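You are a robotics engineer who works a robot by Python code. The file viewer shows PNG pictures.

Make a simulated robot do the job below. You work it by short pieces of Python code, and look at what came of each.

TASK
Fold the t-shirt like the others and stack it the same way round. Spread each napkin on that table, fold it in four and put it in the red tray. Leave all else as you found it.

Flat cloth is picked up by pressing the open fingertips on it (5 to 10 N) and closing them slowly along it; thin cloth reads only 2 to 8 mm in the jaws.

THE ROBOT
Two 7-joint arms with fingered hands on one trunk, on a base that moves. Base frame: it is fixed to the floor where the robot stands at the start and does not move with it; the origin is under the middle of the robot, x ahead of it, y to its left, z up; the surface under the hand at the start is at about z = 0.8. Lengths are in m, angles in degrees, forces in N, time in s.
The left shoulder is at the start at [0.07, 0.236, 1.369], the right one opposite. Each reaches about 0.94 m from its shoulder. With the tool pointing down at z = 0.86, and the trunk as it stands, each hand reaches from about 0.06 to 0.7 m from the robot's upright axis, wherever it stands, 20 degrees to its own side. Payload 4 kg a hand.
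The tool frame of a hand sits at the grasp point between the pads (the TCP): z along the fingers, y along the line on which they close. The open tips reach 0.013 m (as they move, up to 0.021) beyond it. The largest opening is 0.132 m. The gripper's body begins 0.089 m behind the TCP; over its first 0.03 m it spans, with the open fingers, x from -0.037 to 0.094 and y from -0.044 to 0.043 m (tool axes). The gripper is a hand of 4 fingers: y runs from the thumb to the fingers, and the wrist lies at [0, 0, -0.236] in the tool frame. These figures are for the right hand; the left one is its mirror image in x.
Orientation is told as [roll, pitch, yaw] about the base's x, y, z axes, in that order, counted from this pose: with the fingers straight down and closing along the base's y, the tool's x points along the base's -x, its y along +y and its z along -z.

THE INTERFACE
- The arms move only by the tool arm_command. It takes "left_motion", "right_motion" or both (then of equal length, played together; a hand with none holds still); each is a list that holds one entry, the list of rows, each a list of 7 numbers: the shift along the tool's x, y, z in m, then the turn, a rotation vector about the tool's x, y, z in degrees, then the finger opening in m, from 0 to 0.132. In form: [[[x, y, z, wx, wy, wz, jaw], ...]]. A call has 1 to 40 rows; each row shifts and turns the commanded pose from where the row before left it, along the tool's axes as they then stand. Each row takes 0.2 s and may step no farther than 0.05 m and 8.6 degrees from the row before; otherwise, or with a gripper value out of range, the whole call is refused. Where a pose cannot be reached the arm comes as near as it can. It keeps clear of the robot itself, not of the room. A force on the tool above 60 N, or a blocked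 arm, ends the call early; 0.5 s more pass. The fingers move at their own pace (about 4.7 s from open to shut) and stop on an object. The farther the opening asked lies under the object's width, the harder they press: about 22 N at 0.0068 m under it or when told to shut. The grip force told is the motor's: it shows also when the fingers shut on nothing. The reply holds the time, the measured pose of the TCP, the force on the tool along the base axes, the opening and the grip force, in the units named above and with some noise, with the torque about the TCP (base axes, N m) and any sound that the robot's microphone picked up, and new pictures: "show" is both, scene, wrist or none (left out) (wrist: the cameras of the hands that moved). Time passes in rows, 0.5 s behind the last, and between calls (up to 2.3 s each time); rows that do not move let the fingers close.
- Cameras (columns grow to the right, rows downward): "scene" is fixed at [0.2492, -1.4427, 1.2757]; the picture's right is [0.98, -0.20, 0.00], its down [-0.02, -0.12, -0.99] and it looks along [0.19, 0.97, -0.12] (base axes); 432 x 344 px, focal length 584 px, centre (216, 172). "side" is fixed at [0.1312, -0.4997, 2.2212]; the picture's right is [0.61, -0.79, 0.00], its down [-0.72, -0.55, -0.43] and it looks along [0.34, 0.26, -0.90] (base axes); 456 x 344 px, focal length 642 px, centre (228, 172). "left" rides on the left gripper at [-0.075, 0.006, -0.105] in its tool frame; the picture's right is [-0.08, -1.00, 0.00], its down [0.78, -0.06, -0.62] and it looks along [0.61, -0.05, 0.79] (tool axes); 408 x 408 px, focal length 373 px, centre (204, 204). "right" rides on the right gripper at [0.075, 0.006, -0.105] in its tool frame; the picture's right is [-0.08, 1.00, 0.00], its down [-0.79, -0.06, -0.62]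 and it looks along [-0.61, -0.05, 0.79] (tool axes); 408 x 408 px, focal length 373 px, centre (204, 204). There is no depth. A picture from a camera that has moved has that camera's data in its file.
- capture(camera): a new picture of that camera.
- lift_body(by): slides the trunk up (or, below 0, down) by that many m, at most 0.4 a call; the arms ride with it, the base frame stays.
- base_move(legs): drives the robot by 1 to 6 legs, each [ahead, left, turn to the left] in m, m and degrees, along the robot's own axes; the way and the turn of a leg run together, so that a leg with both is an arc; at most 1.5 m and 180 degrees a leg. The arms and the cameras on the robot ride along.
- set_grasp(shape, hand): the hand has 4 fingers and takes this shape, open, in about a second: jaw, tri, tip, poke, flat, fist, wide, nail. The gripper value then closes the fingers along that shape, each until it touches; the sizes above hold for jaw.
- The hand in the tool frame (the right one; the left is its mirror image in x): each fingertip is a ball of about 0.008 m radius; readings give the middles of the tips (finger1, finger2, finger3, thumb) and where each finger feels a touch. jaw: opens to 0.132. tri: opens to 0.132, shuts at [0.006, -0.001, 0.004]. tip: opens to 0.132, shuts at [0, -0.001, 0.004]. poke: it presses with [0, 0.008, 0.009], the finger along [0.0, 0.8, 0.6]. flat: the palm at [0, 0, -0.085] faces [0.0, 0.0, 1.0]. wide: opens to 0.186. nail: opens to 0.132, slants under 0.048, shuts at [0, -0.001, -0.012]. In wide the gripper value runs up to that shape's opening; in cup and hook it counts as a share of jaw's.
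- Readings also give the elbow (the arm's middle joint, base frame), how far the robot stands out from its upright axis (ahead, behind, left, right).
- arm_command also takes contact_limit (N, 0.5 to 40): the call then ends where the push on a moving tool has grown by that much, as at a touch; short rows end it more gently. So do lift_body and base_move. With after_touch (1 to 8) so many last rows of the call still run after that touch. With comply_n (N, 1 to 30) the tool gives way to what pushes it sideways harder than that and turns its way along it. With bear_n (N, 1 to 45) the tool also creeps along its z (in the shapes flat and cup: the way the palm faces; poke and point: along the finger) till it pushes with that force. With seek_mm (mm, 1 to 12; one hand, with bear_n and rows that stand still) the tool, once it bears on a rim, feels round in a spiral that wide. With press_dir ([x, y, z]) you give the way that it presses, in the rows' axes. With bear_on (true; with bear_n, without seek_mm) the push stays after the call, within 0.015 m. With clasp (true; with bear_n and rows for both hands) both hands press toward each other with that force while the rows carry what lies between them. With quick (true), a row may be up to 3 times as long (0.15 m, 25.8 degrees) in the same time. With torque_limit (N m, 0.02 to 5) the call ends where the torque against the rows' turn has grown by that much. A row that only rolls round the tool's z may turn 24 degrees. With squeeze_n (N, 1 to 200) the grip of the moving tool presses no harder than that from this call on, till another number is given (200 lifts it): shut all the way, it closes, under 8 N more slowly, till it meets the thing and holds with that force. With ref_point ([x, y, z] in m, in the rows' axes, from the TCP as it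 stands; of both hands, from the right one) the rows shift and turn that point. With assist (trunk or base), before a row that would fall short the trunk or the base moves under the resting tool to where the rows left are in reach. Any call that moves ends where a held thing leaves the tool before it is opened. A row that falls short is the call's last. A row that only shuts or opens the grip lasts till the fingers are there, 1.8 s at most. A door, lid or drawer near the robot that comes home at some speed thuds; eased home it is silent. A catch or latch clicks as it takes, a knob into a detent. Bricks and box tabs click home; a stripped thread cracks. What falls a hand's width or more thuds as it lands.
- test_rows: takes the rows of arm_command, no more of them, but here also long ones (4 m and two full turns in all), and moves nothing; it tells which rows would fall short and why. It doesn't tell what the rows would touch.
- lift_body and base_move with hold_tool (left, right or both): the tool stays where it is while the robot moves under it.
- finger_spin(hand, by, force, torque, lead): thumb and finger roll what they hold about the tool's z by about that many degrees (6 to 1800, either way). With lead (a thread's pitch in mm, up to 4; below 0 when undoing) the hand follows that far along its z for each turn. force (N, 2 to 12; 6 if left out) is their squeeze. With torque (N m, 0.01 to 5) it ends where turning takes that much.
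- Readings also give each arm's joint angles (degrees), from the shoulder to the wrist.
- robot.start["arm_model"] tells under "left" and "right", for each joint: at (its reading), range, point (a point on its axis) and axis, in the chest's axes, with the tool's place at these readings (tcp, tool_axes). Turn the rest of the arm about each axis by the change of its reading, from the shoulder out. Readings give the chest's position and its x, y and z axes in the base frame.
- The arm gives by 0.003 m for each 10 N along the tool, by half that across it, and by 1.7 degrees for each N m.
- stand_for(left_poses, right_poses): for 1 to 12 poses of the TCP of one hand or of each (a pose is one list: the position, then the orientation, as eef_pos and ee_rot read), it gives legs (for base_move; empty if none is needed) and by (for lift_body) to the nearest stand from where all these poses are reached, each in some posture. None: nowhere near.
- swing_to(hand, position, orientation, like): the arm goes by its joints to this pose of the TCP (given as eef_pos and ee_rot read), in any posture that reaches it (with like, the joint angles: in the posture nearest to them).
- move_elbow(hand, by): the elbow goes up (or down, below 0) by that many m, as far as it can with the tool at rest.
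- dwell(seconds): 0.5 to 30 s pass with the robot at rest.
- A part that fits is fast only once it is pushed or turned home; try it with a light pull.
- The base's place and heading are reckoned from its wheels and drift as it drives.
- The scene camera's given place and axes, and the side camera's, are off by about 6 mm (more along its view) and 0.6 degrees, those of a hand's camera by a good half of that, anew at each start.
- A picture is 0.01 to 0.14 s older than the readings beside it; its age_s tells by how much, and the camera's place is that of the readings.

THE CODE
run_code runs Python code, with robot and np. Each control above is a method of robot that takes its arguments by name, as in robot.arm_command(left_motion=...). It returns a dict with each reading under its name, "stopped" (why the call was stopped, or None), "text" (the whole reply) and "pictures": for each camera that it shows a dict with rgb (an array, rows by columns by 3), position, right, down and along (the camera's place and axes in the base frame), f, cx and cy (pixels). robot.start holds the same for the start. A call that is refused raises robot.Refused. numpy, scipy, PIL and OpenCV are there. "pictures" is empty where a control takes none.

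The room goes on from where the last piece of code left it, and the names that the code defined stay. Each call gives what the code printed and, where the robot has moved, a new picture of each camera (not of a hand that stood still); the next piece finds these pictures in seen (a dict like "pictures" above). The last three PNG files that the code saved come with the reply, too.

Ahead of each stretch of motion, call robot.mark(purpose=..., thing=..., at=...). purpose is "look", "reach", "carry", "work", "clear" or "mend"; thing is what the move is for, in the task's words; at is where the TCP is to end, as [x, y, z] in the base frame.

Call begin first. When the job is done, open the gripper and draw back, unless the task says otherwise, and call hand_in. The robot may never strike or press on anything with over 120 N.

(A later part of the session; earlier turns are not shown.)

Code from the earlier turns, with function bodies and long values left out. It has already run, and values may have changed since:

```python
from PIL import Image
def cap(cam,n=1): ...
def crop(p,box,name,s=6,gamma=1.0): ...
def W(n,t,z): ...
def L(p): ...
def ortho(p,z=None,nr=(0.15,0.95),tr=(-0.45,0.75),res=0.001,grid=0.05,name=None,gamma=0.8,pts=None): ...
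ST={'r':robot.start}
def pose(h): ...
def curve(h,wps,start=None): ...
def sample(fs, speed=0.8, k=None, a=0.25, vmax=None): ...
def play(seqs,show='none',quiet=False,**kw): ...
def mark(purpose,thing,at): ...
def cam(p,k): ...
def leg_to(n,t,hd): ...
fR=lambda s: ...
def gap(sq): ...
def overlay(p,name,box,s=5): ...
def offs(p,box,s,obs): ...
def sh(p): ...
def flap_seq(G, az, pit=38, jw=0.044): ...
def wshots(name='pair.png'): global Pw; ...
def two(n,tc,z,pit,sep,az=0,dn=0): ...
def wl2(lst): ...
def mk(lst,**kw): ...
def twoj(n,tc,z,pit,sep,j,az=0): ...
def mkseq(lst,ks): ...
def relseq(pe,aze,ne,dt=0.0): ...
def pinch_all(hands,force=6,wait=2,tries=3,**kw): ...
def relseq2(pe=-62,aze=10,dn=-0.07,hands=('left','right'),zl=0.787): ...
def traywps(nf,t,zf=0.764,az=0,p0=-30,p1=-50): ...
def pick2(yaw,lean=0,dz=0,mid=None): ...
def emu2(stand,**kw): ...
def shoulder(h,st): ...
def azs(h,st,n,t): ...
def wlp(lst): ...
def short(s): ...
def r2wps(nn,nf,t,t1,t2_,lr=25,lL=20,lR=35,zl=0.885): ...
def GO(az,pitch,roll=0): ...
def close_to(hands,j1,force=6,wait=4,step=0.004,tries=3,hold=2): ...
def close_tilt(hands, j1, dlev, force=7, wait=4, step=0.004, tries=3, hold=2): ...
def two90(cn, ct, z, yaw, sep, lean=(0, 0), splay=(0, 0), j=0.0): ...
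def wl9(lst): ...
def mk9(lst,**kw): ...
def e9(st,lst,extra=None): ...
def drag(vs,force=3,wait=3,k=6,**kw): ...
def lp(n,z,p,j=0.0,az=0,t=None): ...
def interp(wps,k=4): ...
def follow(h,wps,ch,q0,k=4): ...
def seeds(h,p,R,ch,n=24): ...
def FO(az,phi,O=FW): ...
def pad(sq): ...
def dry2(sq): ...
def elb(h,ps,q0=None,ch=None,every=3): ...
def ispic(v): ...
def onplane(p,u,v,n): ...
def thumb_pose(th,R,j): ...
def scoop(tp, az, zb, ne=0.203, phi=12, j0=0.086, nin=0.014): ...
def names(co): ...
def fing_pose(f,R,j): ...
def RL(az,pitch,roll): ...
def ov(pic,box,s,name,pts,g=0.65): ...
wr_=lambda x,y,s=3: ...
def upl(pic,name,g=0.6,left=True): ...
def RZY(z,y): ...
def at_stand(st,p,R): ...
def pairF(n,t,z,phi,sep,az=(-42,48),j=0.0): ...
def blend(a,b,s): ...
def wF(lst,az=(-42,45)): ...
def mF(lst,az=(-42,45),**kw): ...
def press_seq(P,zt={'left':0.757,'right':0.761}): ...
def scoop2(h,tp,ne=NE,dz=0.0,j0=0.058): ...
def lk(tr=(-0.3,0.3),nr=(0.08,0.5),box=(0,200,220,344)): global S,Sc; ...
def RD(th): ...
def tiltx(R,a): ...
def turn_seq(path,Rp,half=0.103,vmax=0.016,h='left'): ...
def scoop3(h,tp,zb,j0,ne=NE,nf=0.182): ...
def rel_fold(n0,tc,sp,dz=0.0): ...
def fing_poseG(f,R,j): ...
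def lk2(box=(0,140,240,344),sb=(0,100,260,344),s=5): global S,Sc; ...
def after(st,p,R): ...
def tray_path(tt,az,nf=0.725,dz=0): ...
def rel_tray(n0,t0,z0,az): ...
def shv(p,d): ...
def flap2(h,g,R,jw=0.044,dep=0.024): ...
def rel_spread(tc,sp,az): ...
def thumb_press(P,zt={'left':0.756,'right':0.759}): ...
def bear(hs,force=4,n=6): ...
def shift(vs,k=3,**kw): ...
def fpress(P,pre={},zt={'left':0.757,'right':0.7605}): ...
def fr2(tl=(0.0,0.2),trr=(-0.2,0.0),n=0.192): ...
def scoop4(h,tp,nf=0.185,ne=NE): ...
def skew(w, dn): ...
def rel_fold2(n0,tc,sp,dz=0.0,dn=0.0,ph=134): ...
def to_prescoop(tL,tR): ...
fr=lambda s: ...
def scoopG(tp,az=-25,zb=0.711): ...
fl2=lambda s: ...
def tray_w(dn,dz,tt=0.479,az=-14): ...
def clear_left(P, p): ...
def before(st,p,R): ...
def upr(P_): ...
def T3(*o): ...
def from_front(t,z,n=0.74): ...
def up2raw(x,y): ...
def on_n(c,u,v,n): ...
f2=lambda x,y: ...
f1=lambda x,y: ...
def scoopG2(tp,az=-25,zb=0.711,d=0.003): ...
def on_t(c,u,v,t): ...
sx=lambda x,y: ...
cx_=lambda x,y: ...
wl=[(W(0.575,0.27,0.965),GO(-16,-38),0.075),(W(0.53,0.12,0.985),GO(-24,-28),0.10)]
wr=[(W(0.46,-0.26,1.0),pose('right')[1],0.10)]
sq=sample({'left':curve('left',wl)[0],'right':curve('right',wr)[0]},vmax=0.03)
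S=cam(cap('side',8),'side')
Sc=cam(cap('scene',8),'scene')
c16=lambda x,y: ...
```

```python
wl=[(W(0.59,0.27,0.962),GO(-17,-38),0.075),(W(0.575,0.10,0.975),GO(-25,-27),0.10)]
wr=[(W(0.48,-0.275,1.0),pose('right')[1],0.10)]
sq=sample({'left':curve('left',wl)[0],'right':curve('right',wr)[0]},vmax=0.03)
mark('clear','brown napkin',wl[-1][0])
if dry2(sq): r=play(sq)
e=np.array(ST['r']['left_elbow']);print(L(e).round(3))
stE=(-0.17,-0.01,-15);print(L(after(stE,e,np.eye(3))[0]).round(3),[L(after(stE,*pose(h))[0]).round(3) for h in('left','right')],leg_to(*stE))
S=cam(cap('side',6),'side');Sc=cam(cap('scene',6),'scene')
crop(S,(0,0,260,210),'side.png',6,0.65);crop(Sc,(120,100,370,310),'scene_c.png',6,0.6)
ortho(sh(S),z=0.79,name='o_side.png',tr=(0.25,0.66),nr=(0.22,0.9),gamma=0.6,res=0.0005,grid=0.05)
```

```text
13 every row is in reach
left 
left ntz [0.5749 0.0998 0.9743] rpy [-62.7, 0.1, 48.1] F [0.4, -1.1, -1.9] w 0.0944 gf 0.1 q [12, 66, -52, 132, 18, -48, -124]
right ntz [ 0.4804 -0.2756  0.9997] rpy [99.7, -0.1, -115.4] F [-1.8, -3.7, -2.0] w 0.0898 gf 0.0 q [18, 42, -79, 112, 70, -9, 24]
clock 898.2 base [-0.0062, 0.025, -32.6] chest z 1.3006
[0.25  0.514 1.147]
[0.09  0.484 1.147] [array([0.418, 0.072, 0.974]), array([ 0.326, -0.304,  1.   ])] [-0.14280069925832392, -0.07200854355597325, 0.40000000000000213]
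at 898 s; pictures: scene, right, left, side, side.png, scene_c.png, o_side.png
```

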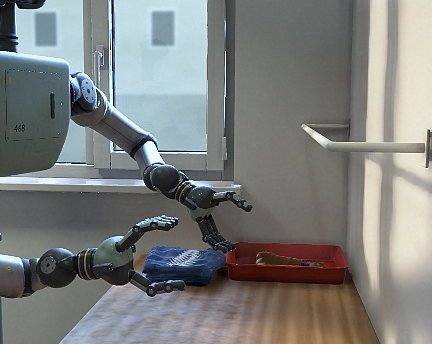

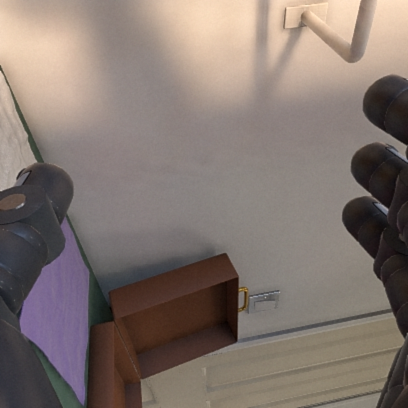

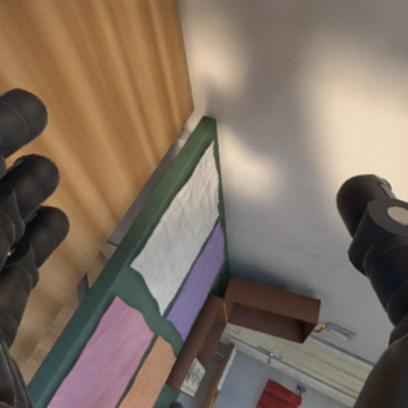

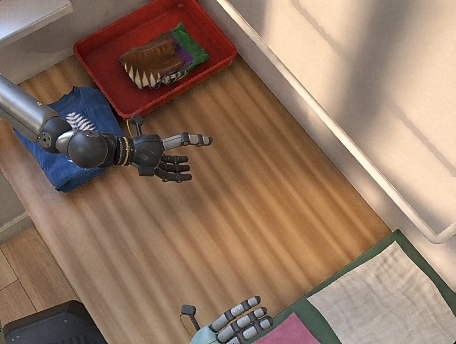

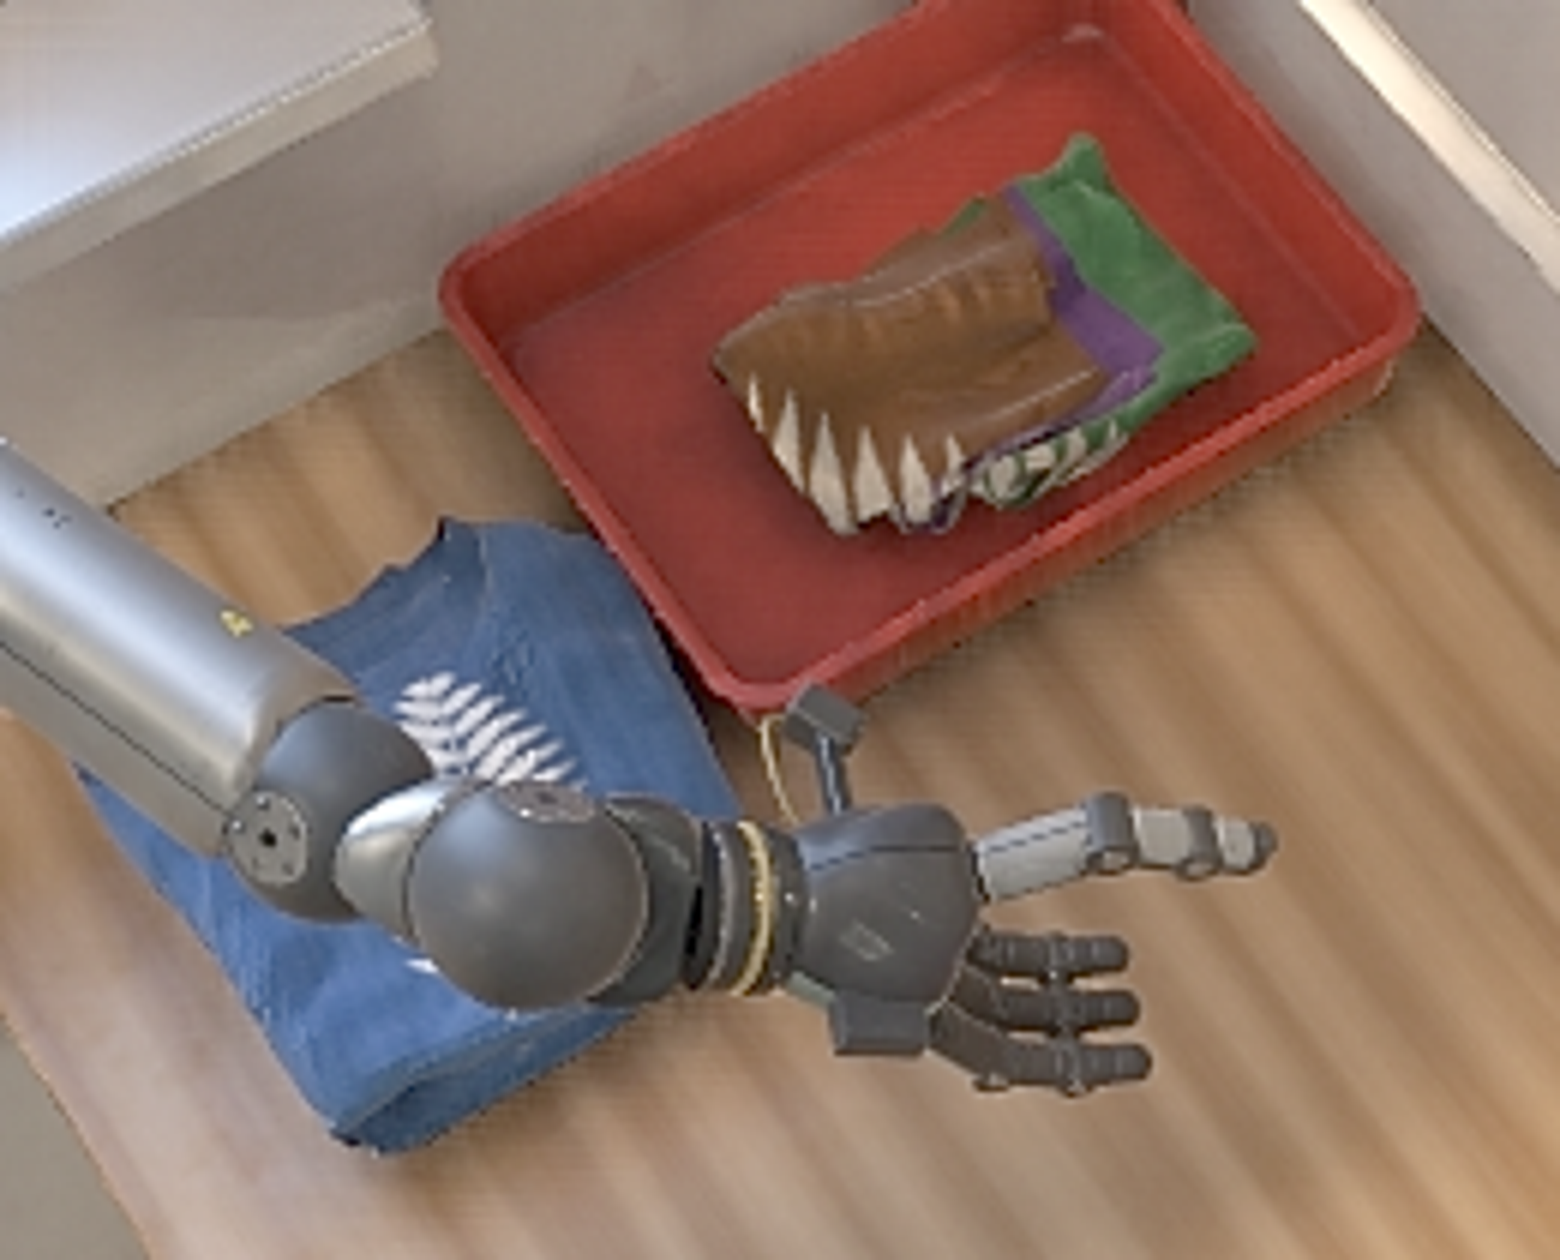

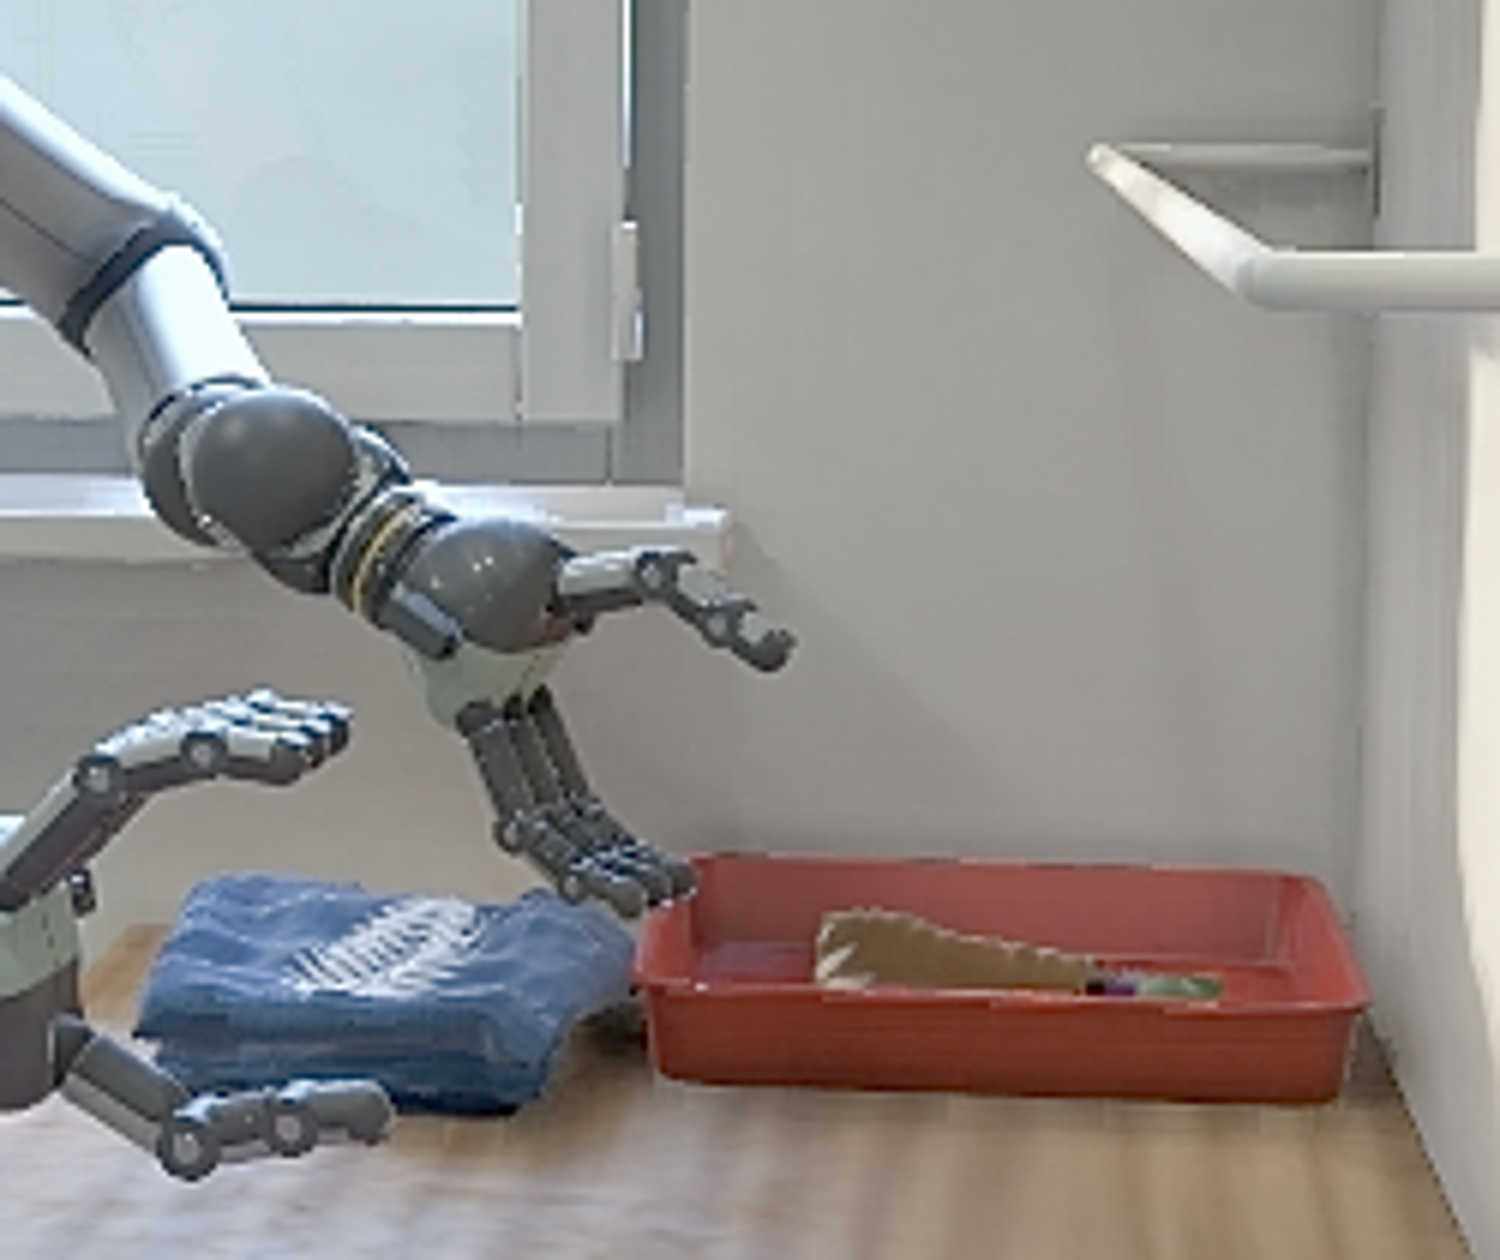

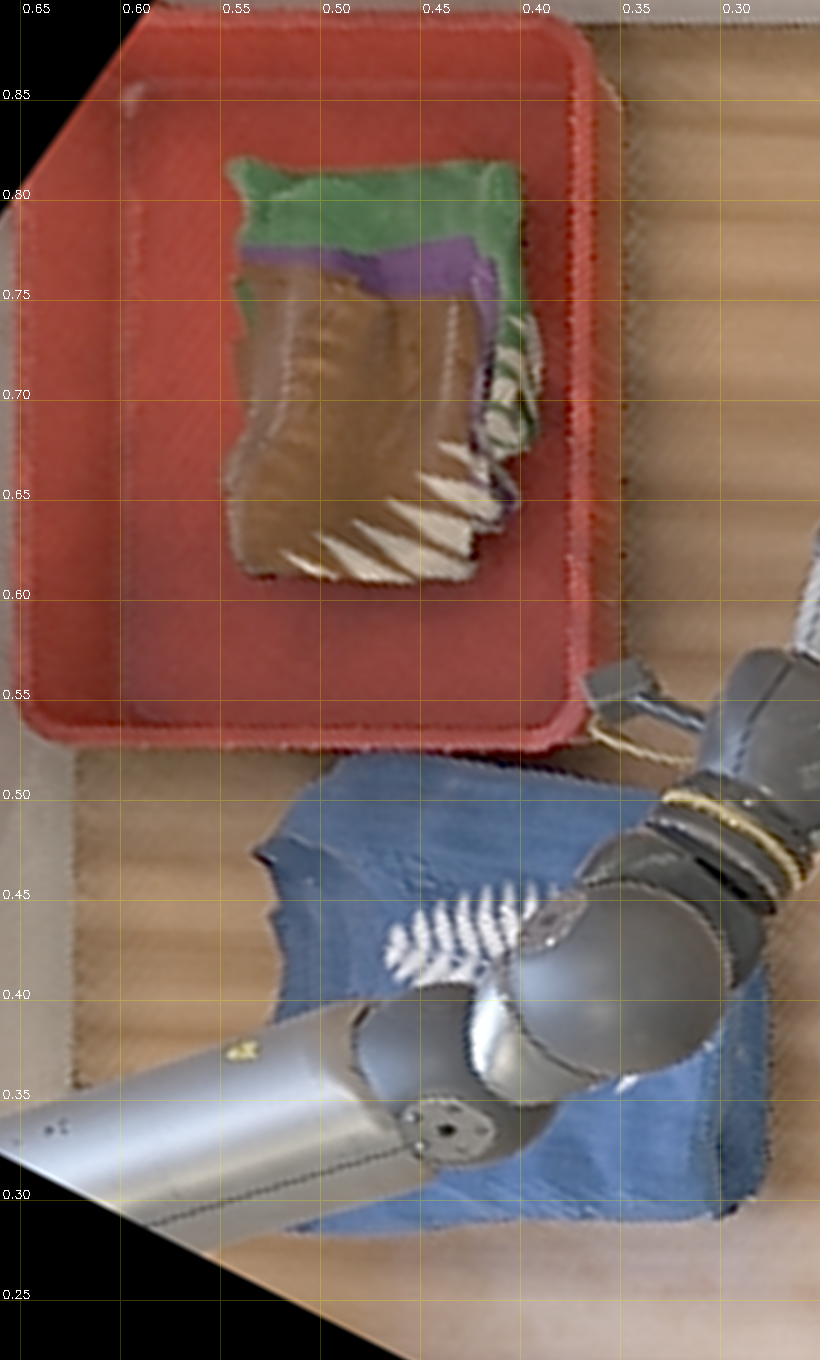

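```python
st0=robot.start.get('pictures',{});print(list(st0.keys()))
g=lambda a:(255*(a/255.)**0.7).astype(np.uint8)
if 'side' in st0:
    Image.fromarray(np.hstack([g(st0['side']['rgb']),g(S['rgb'])])).resize((1824,688),Image.LANCZOS).save('cmp1.png')
    Image.fromarray(np.hstack([g(st0['scene']['rgb']),g(Sc['rgb'])])).resize((1728,688),Image.LANCZOS).save('cmp2.png')
print([l for l in ST['r']['text'].split('\n') if 'stops' in l or 'sound' in l])
```

```text
['scene', 'right', 'left', 'side']
['stops so far: 1']
at 898 s; pictures: cmp1.png, cmp2.png
```

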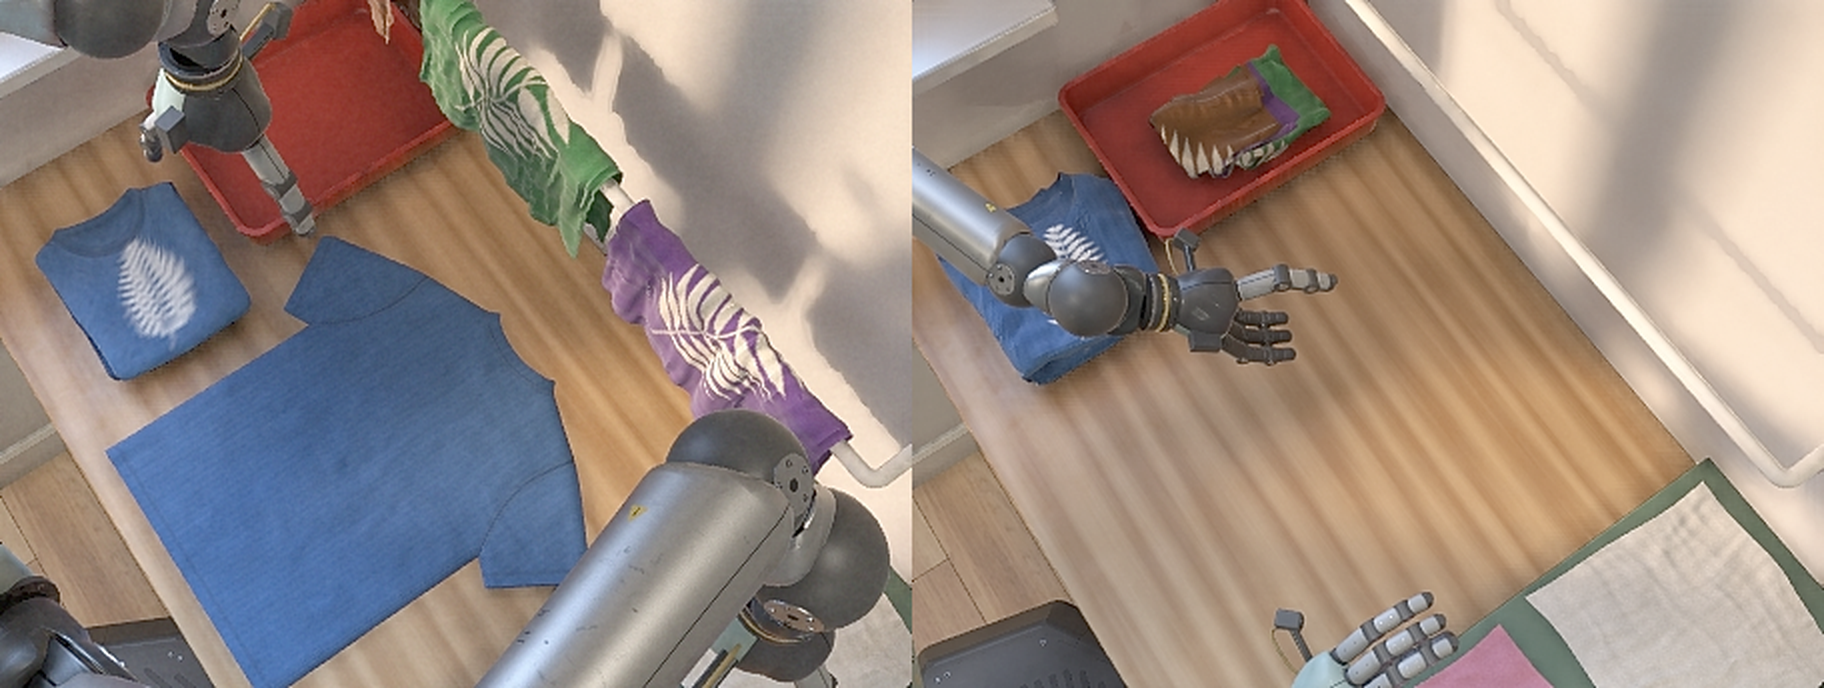

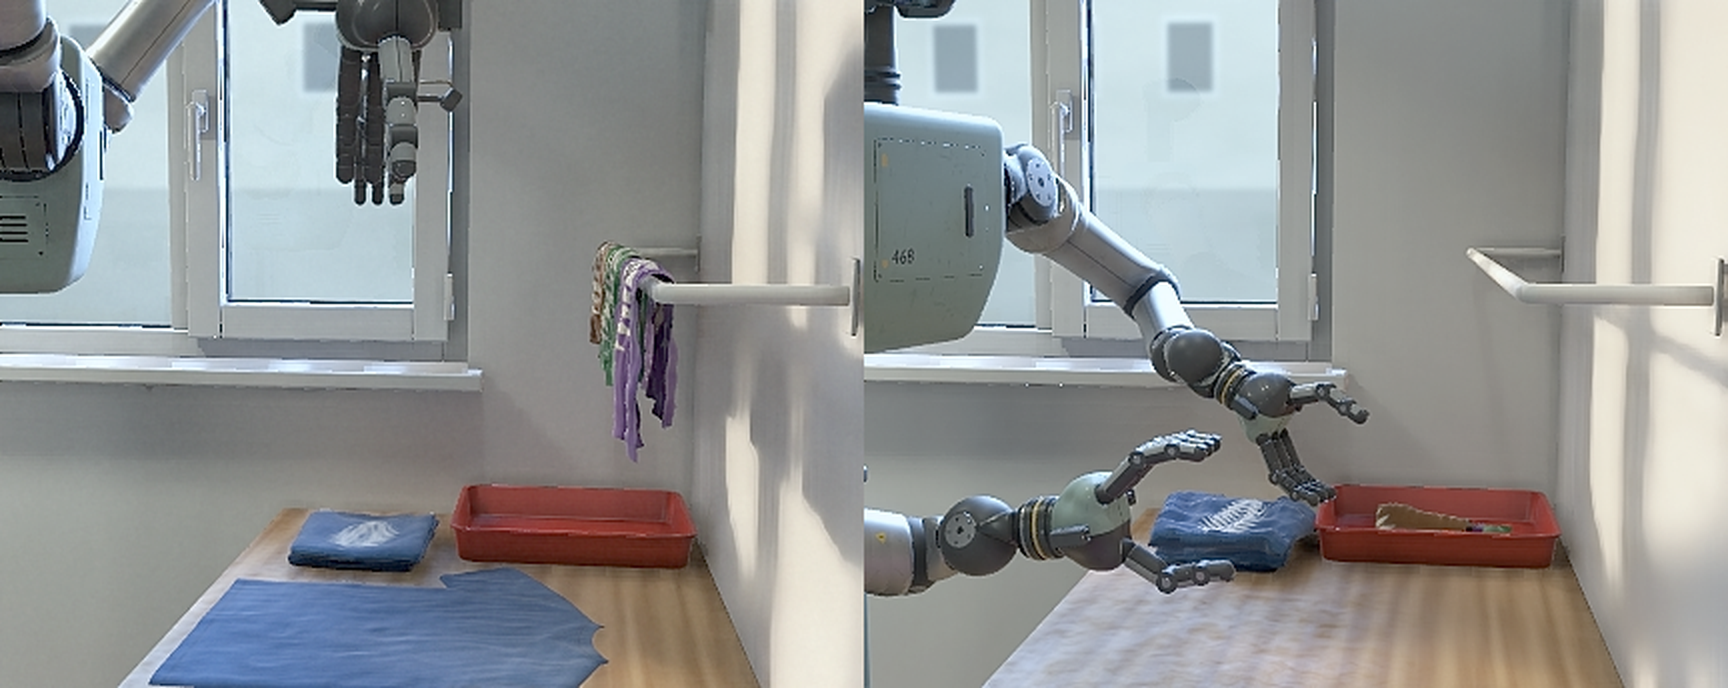

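Request:
hand_in()

```text
Handed in.
```

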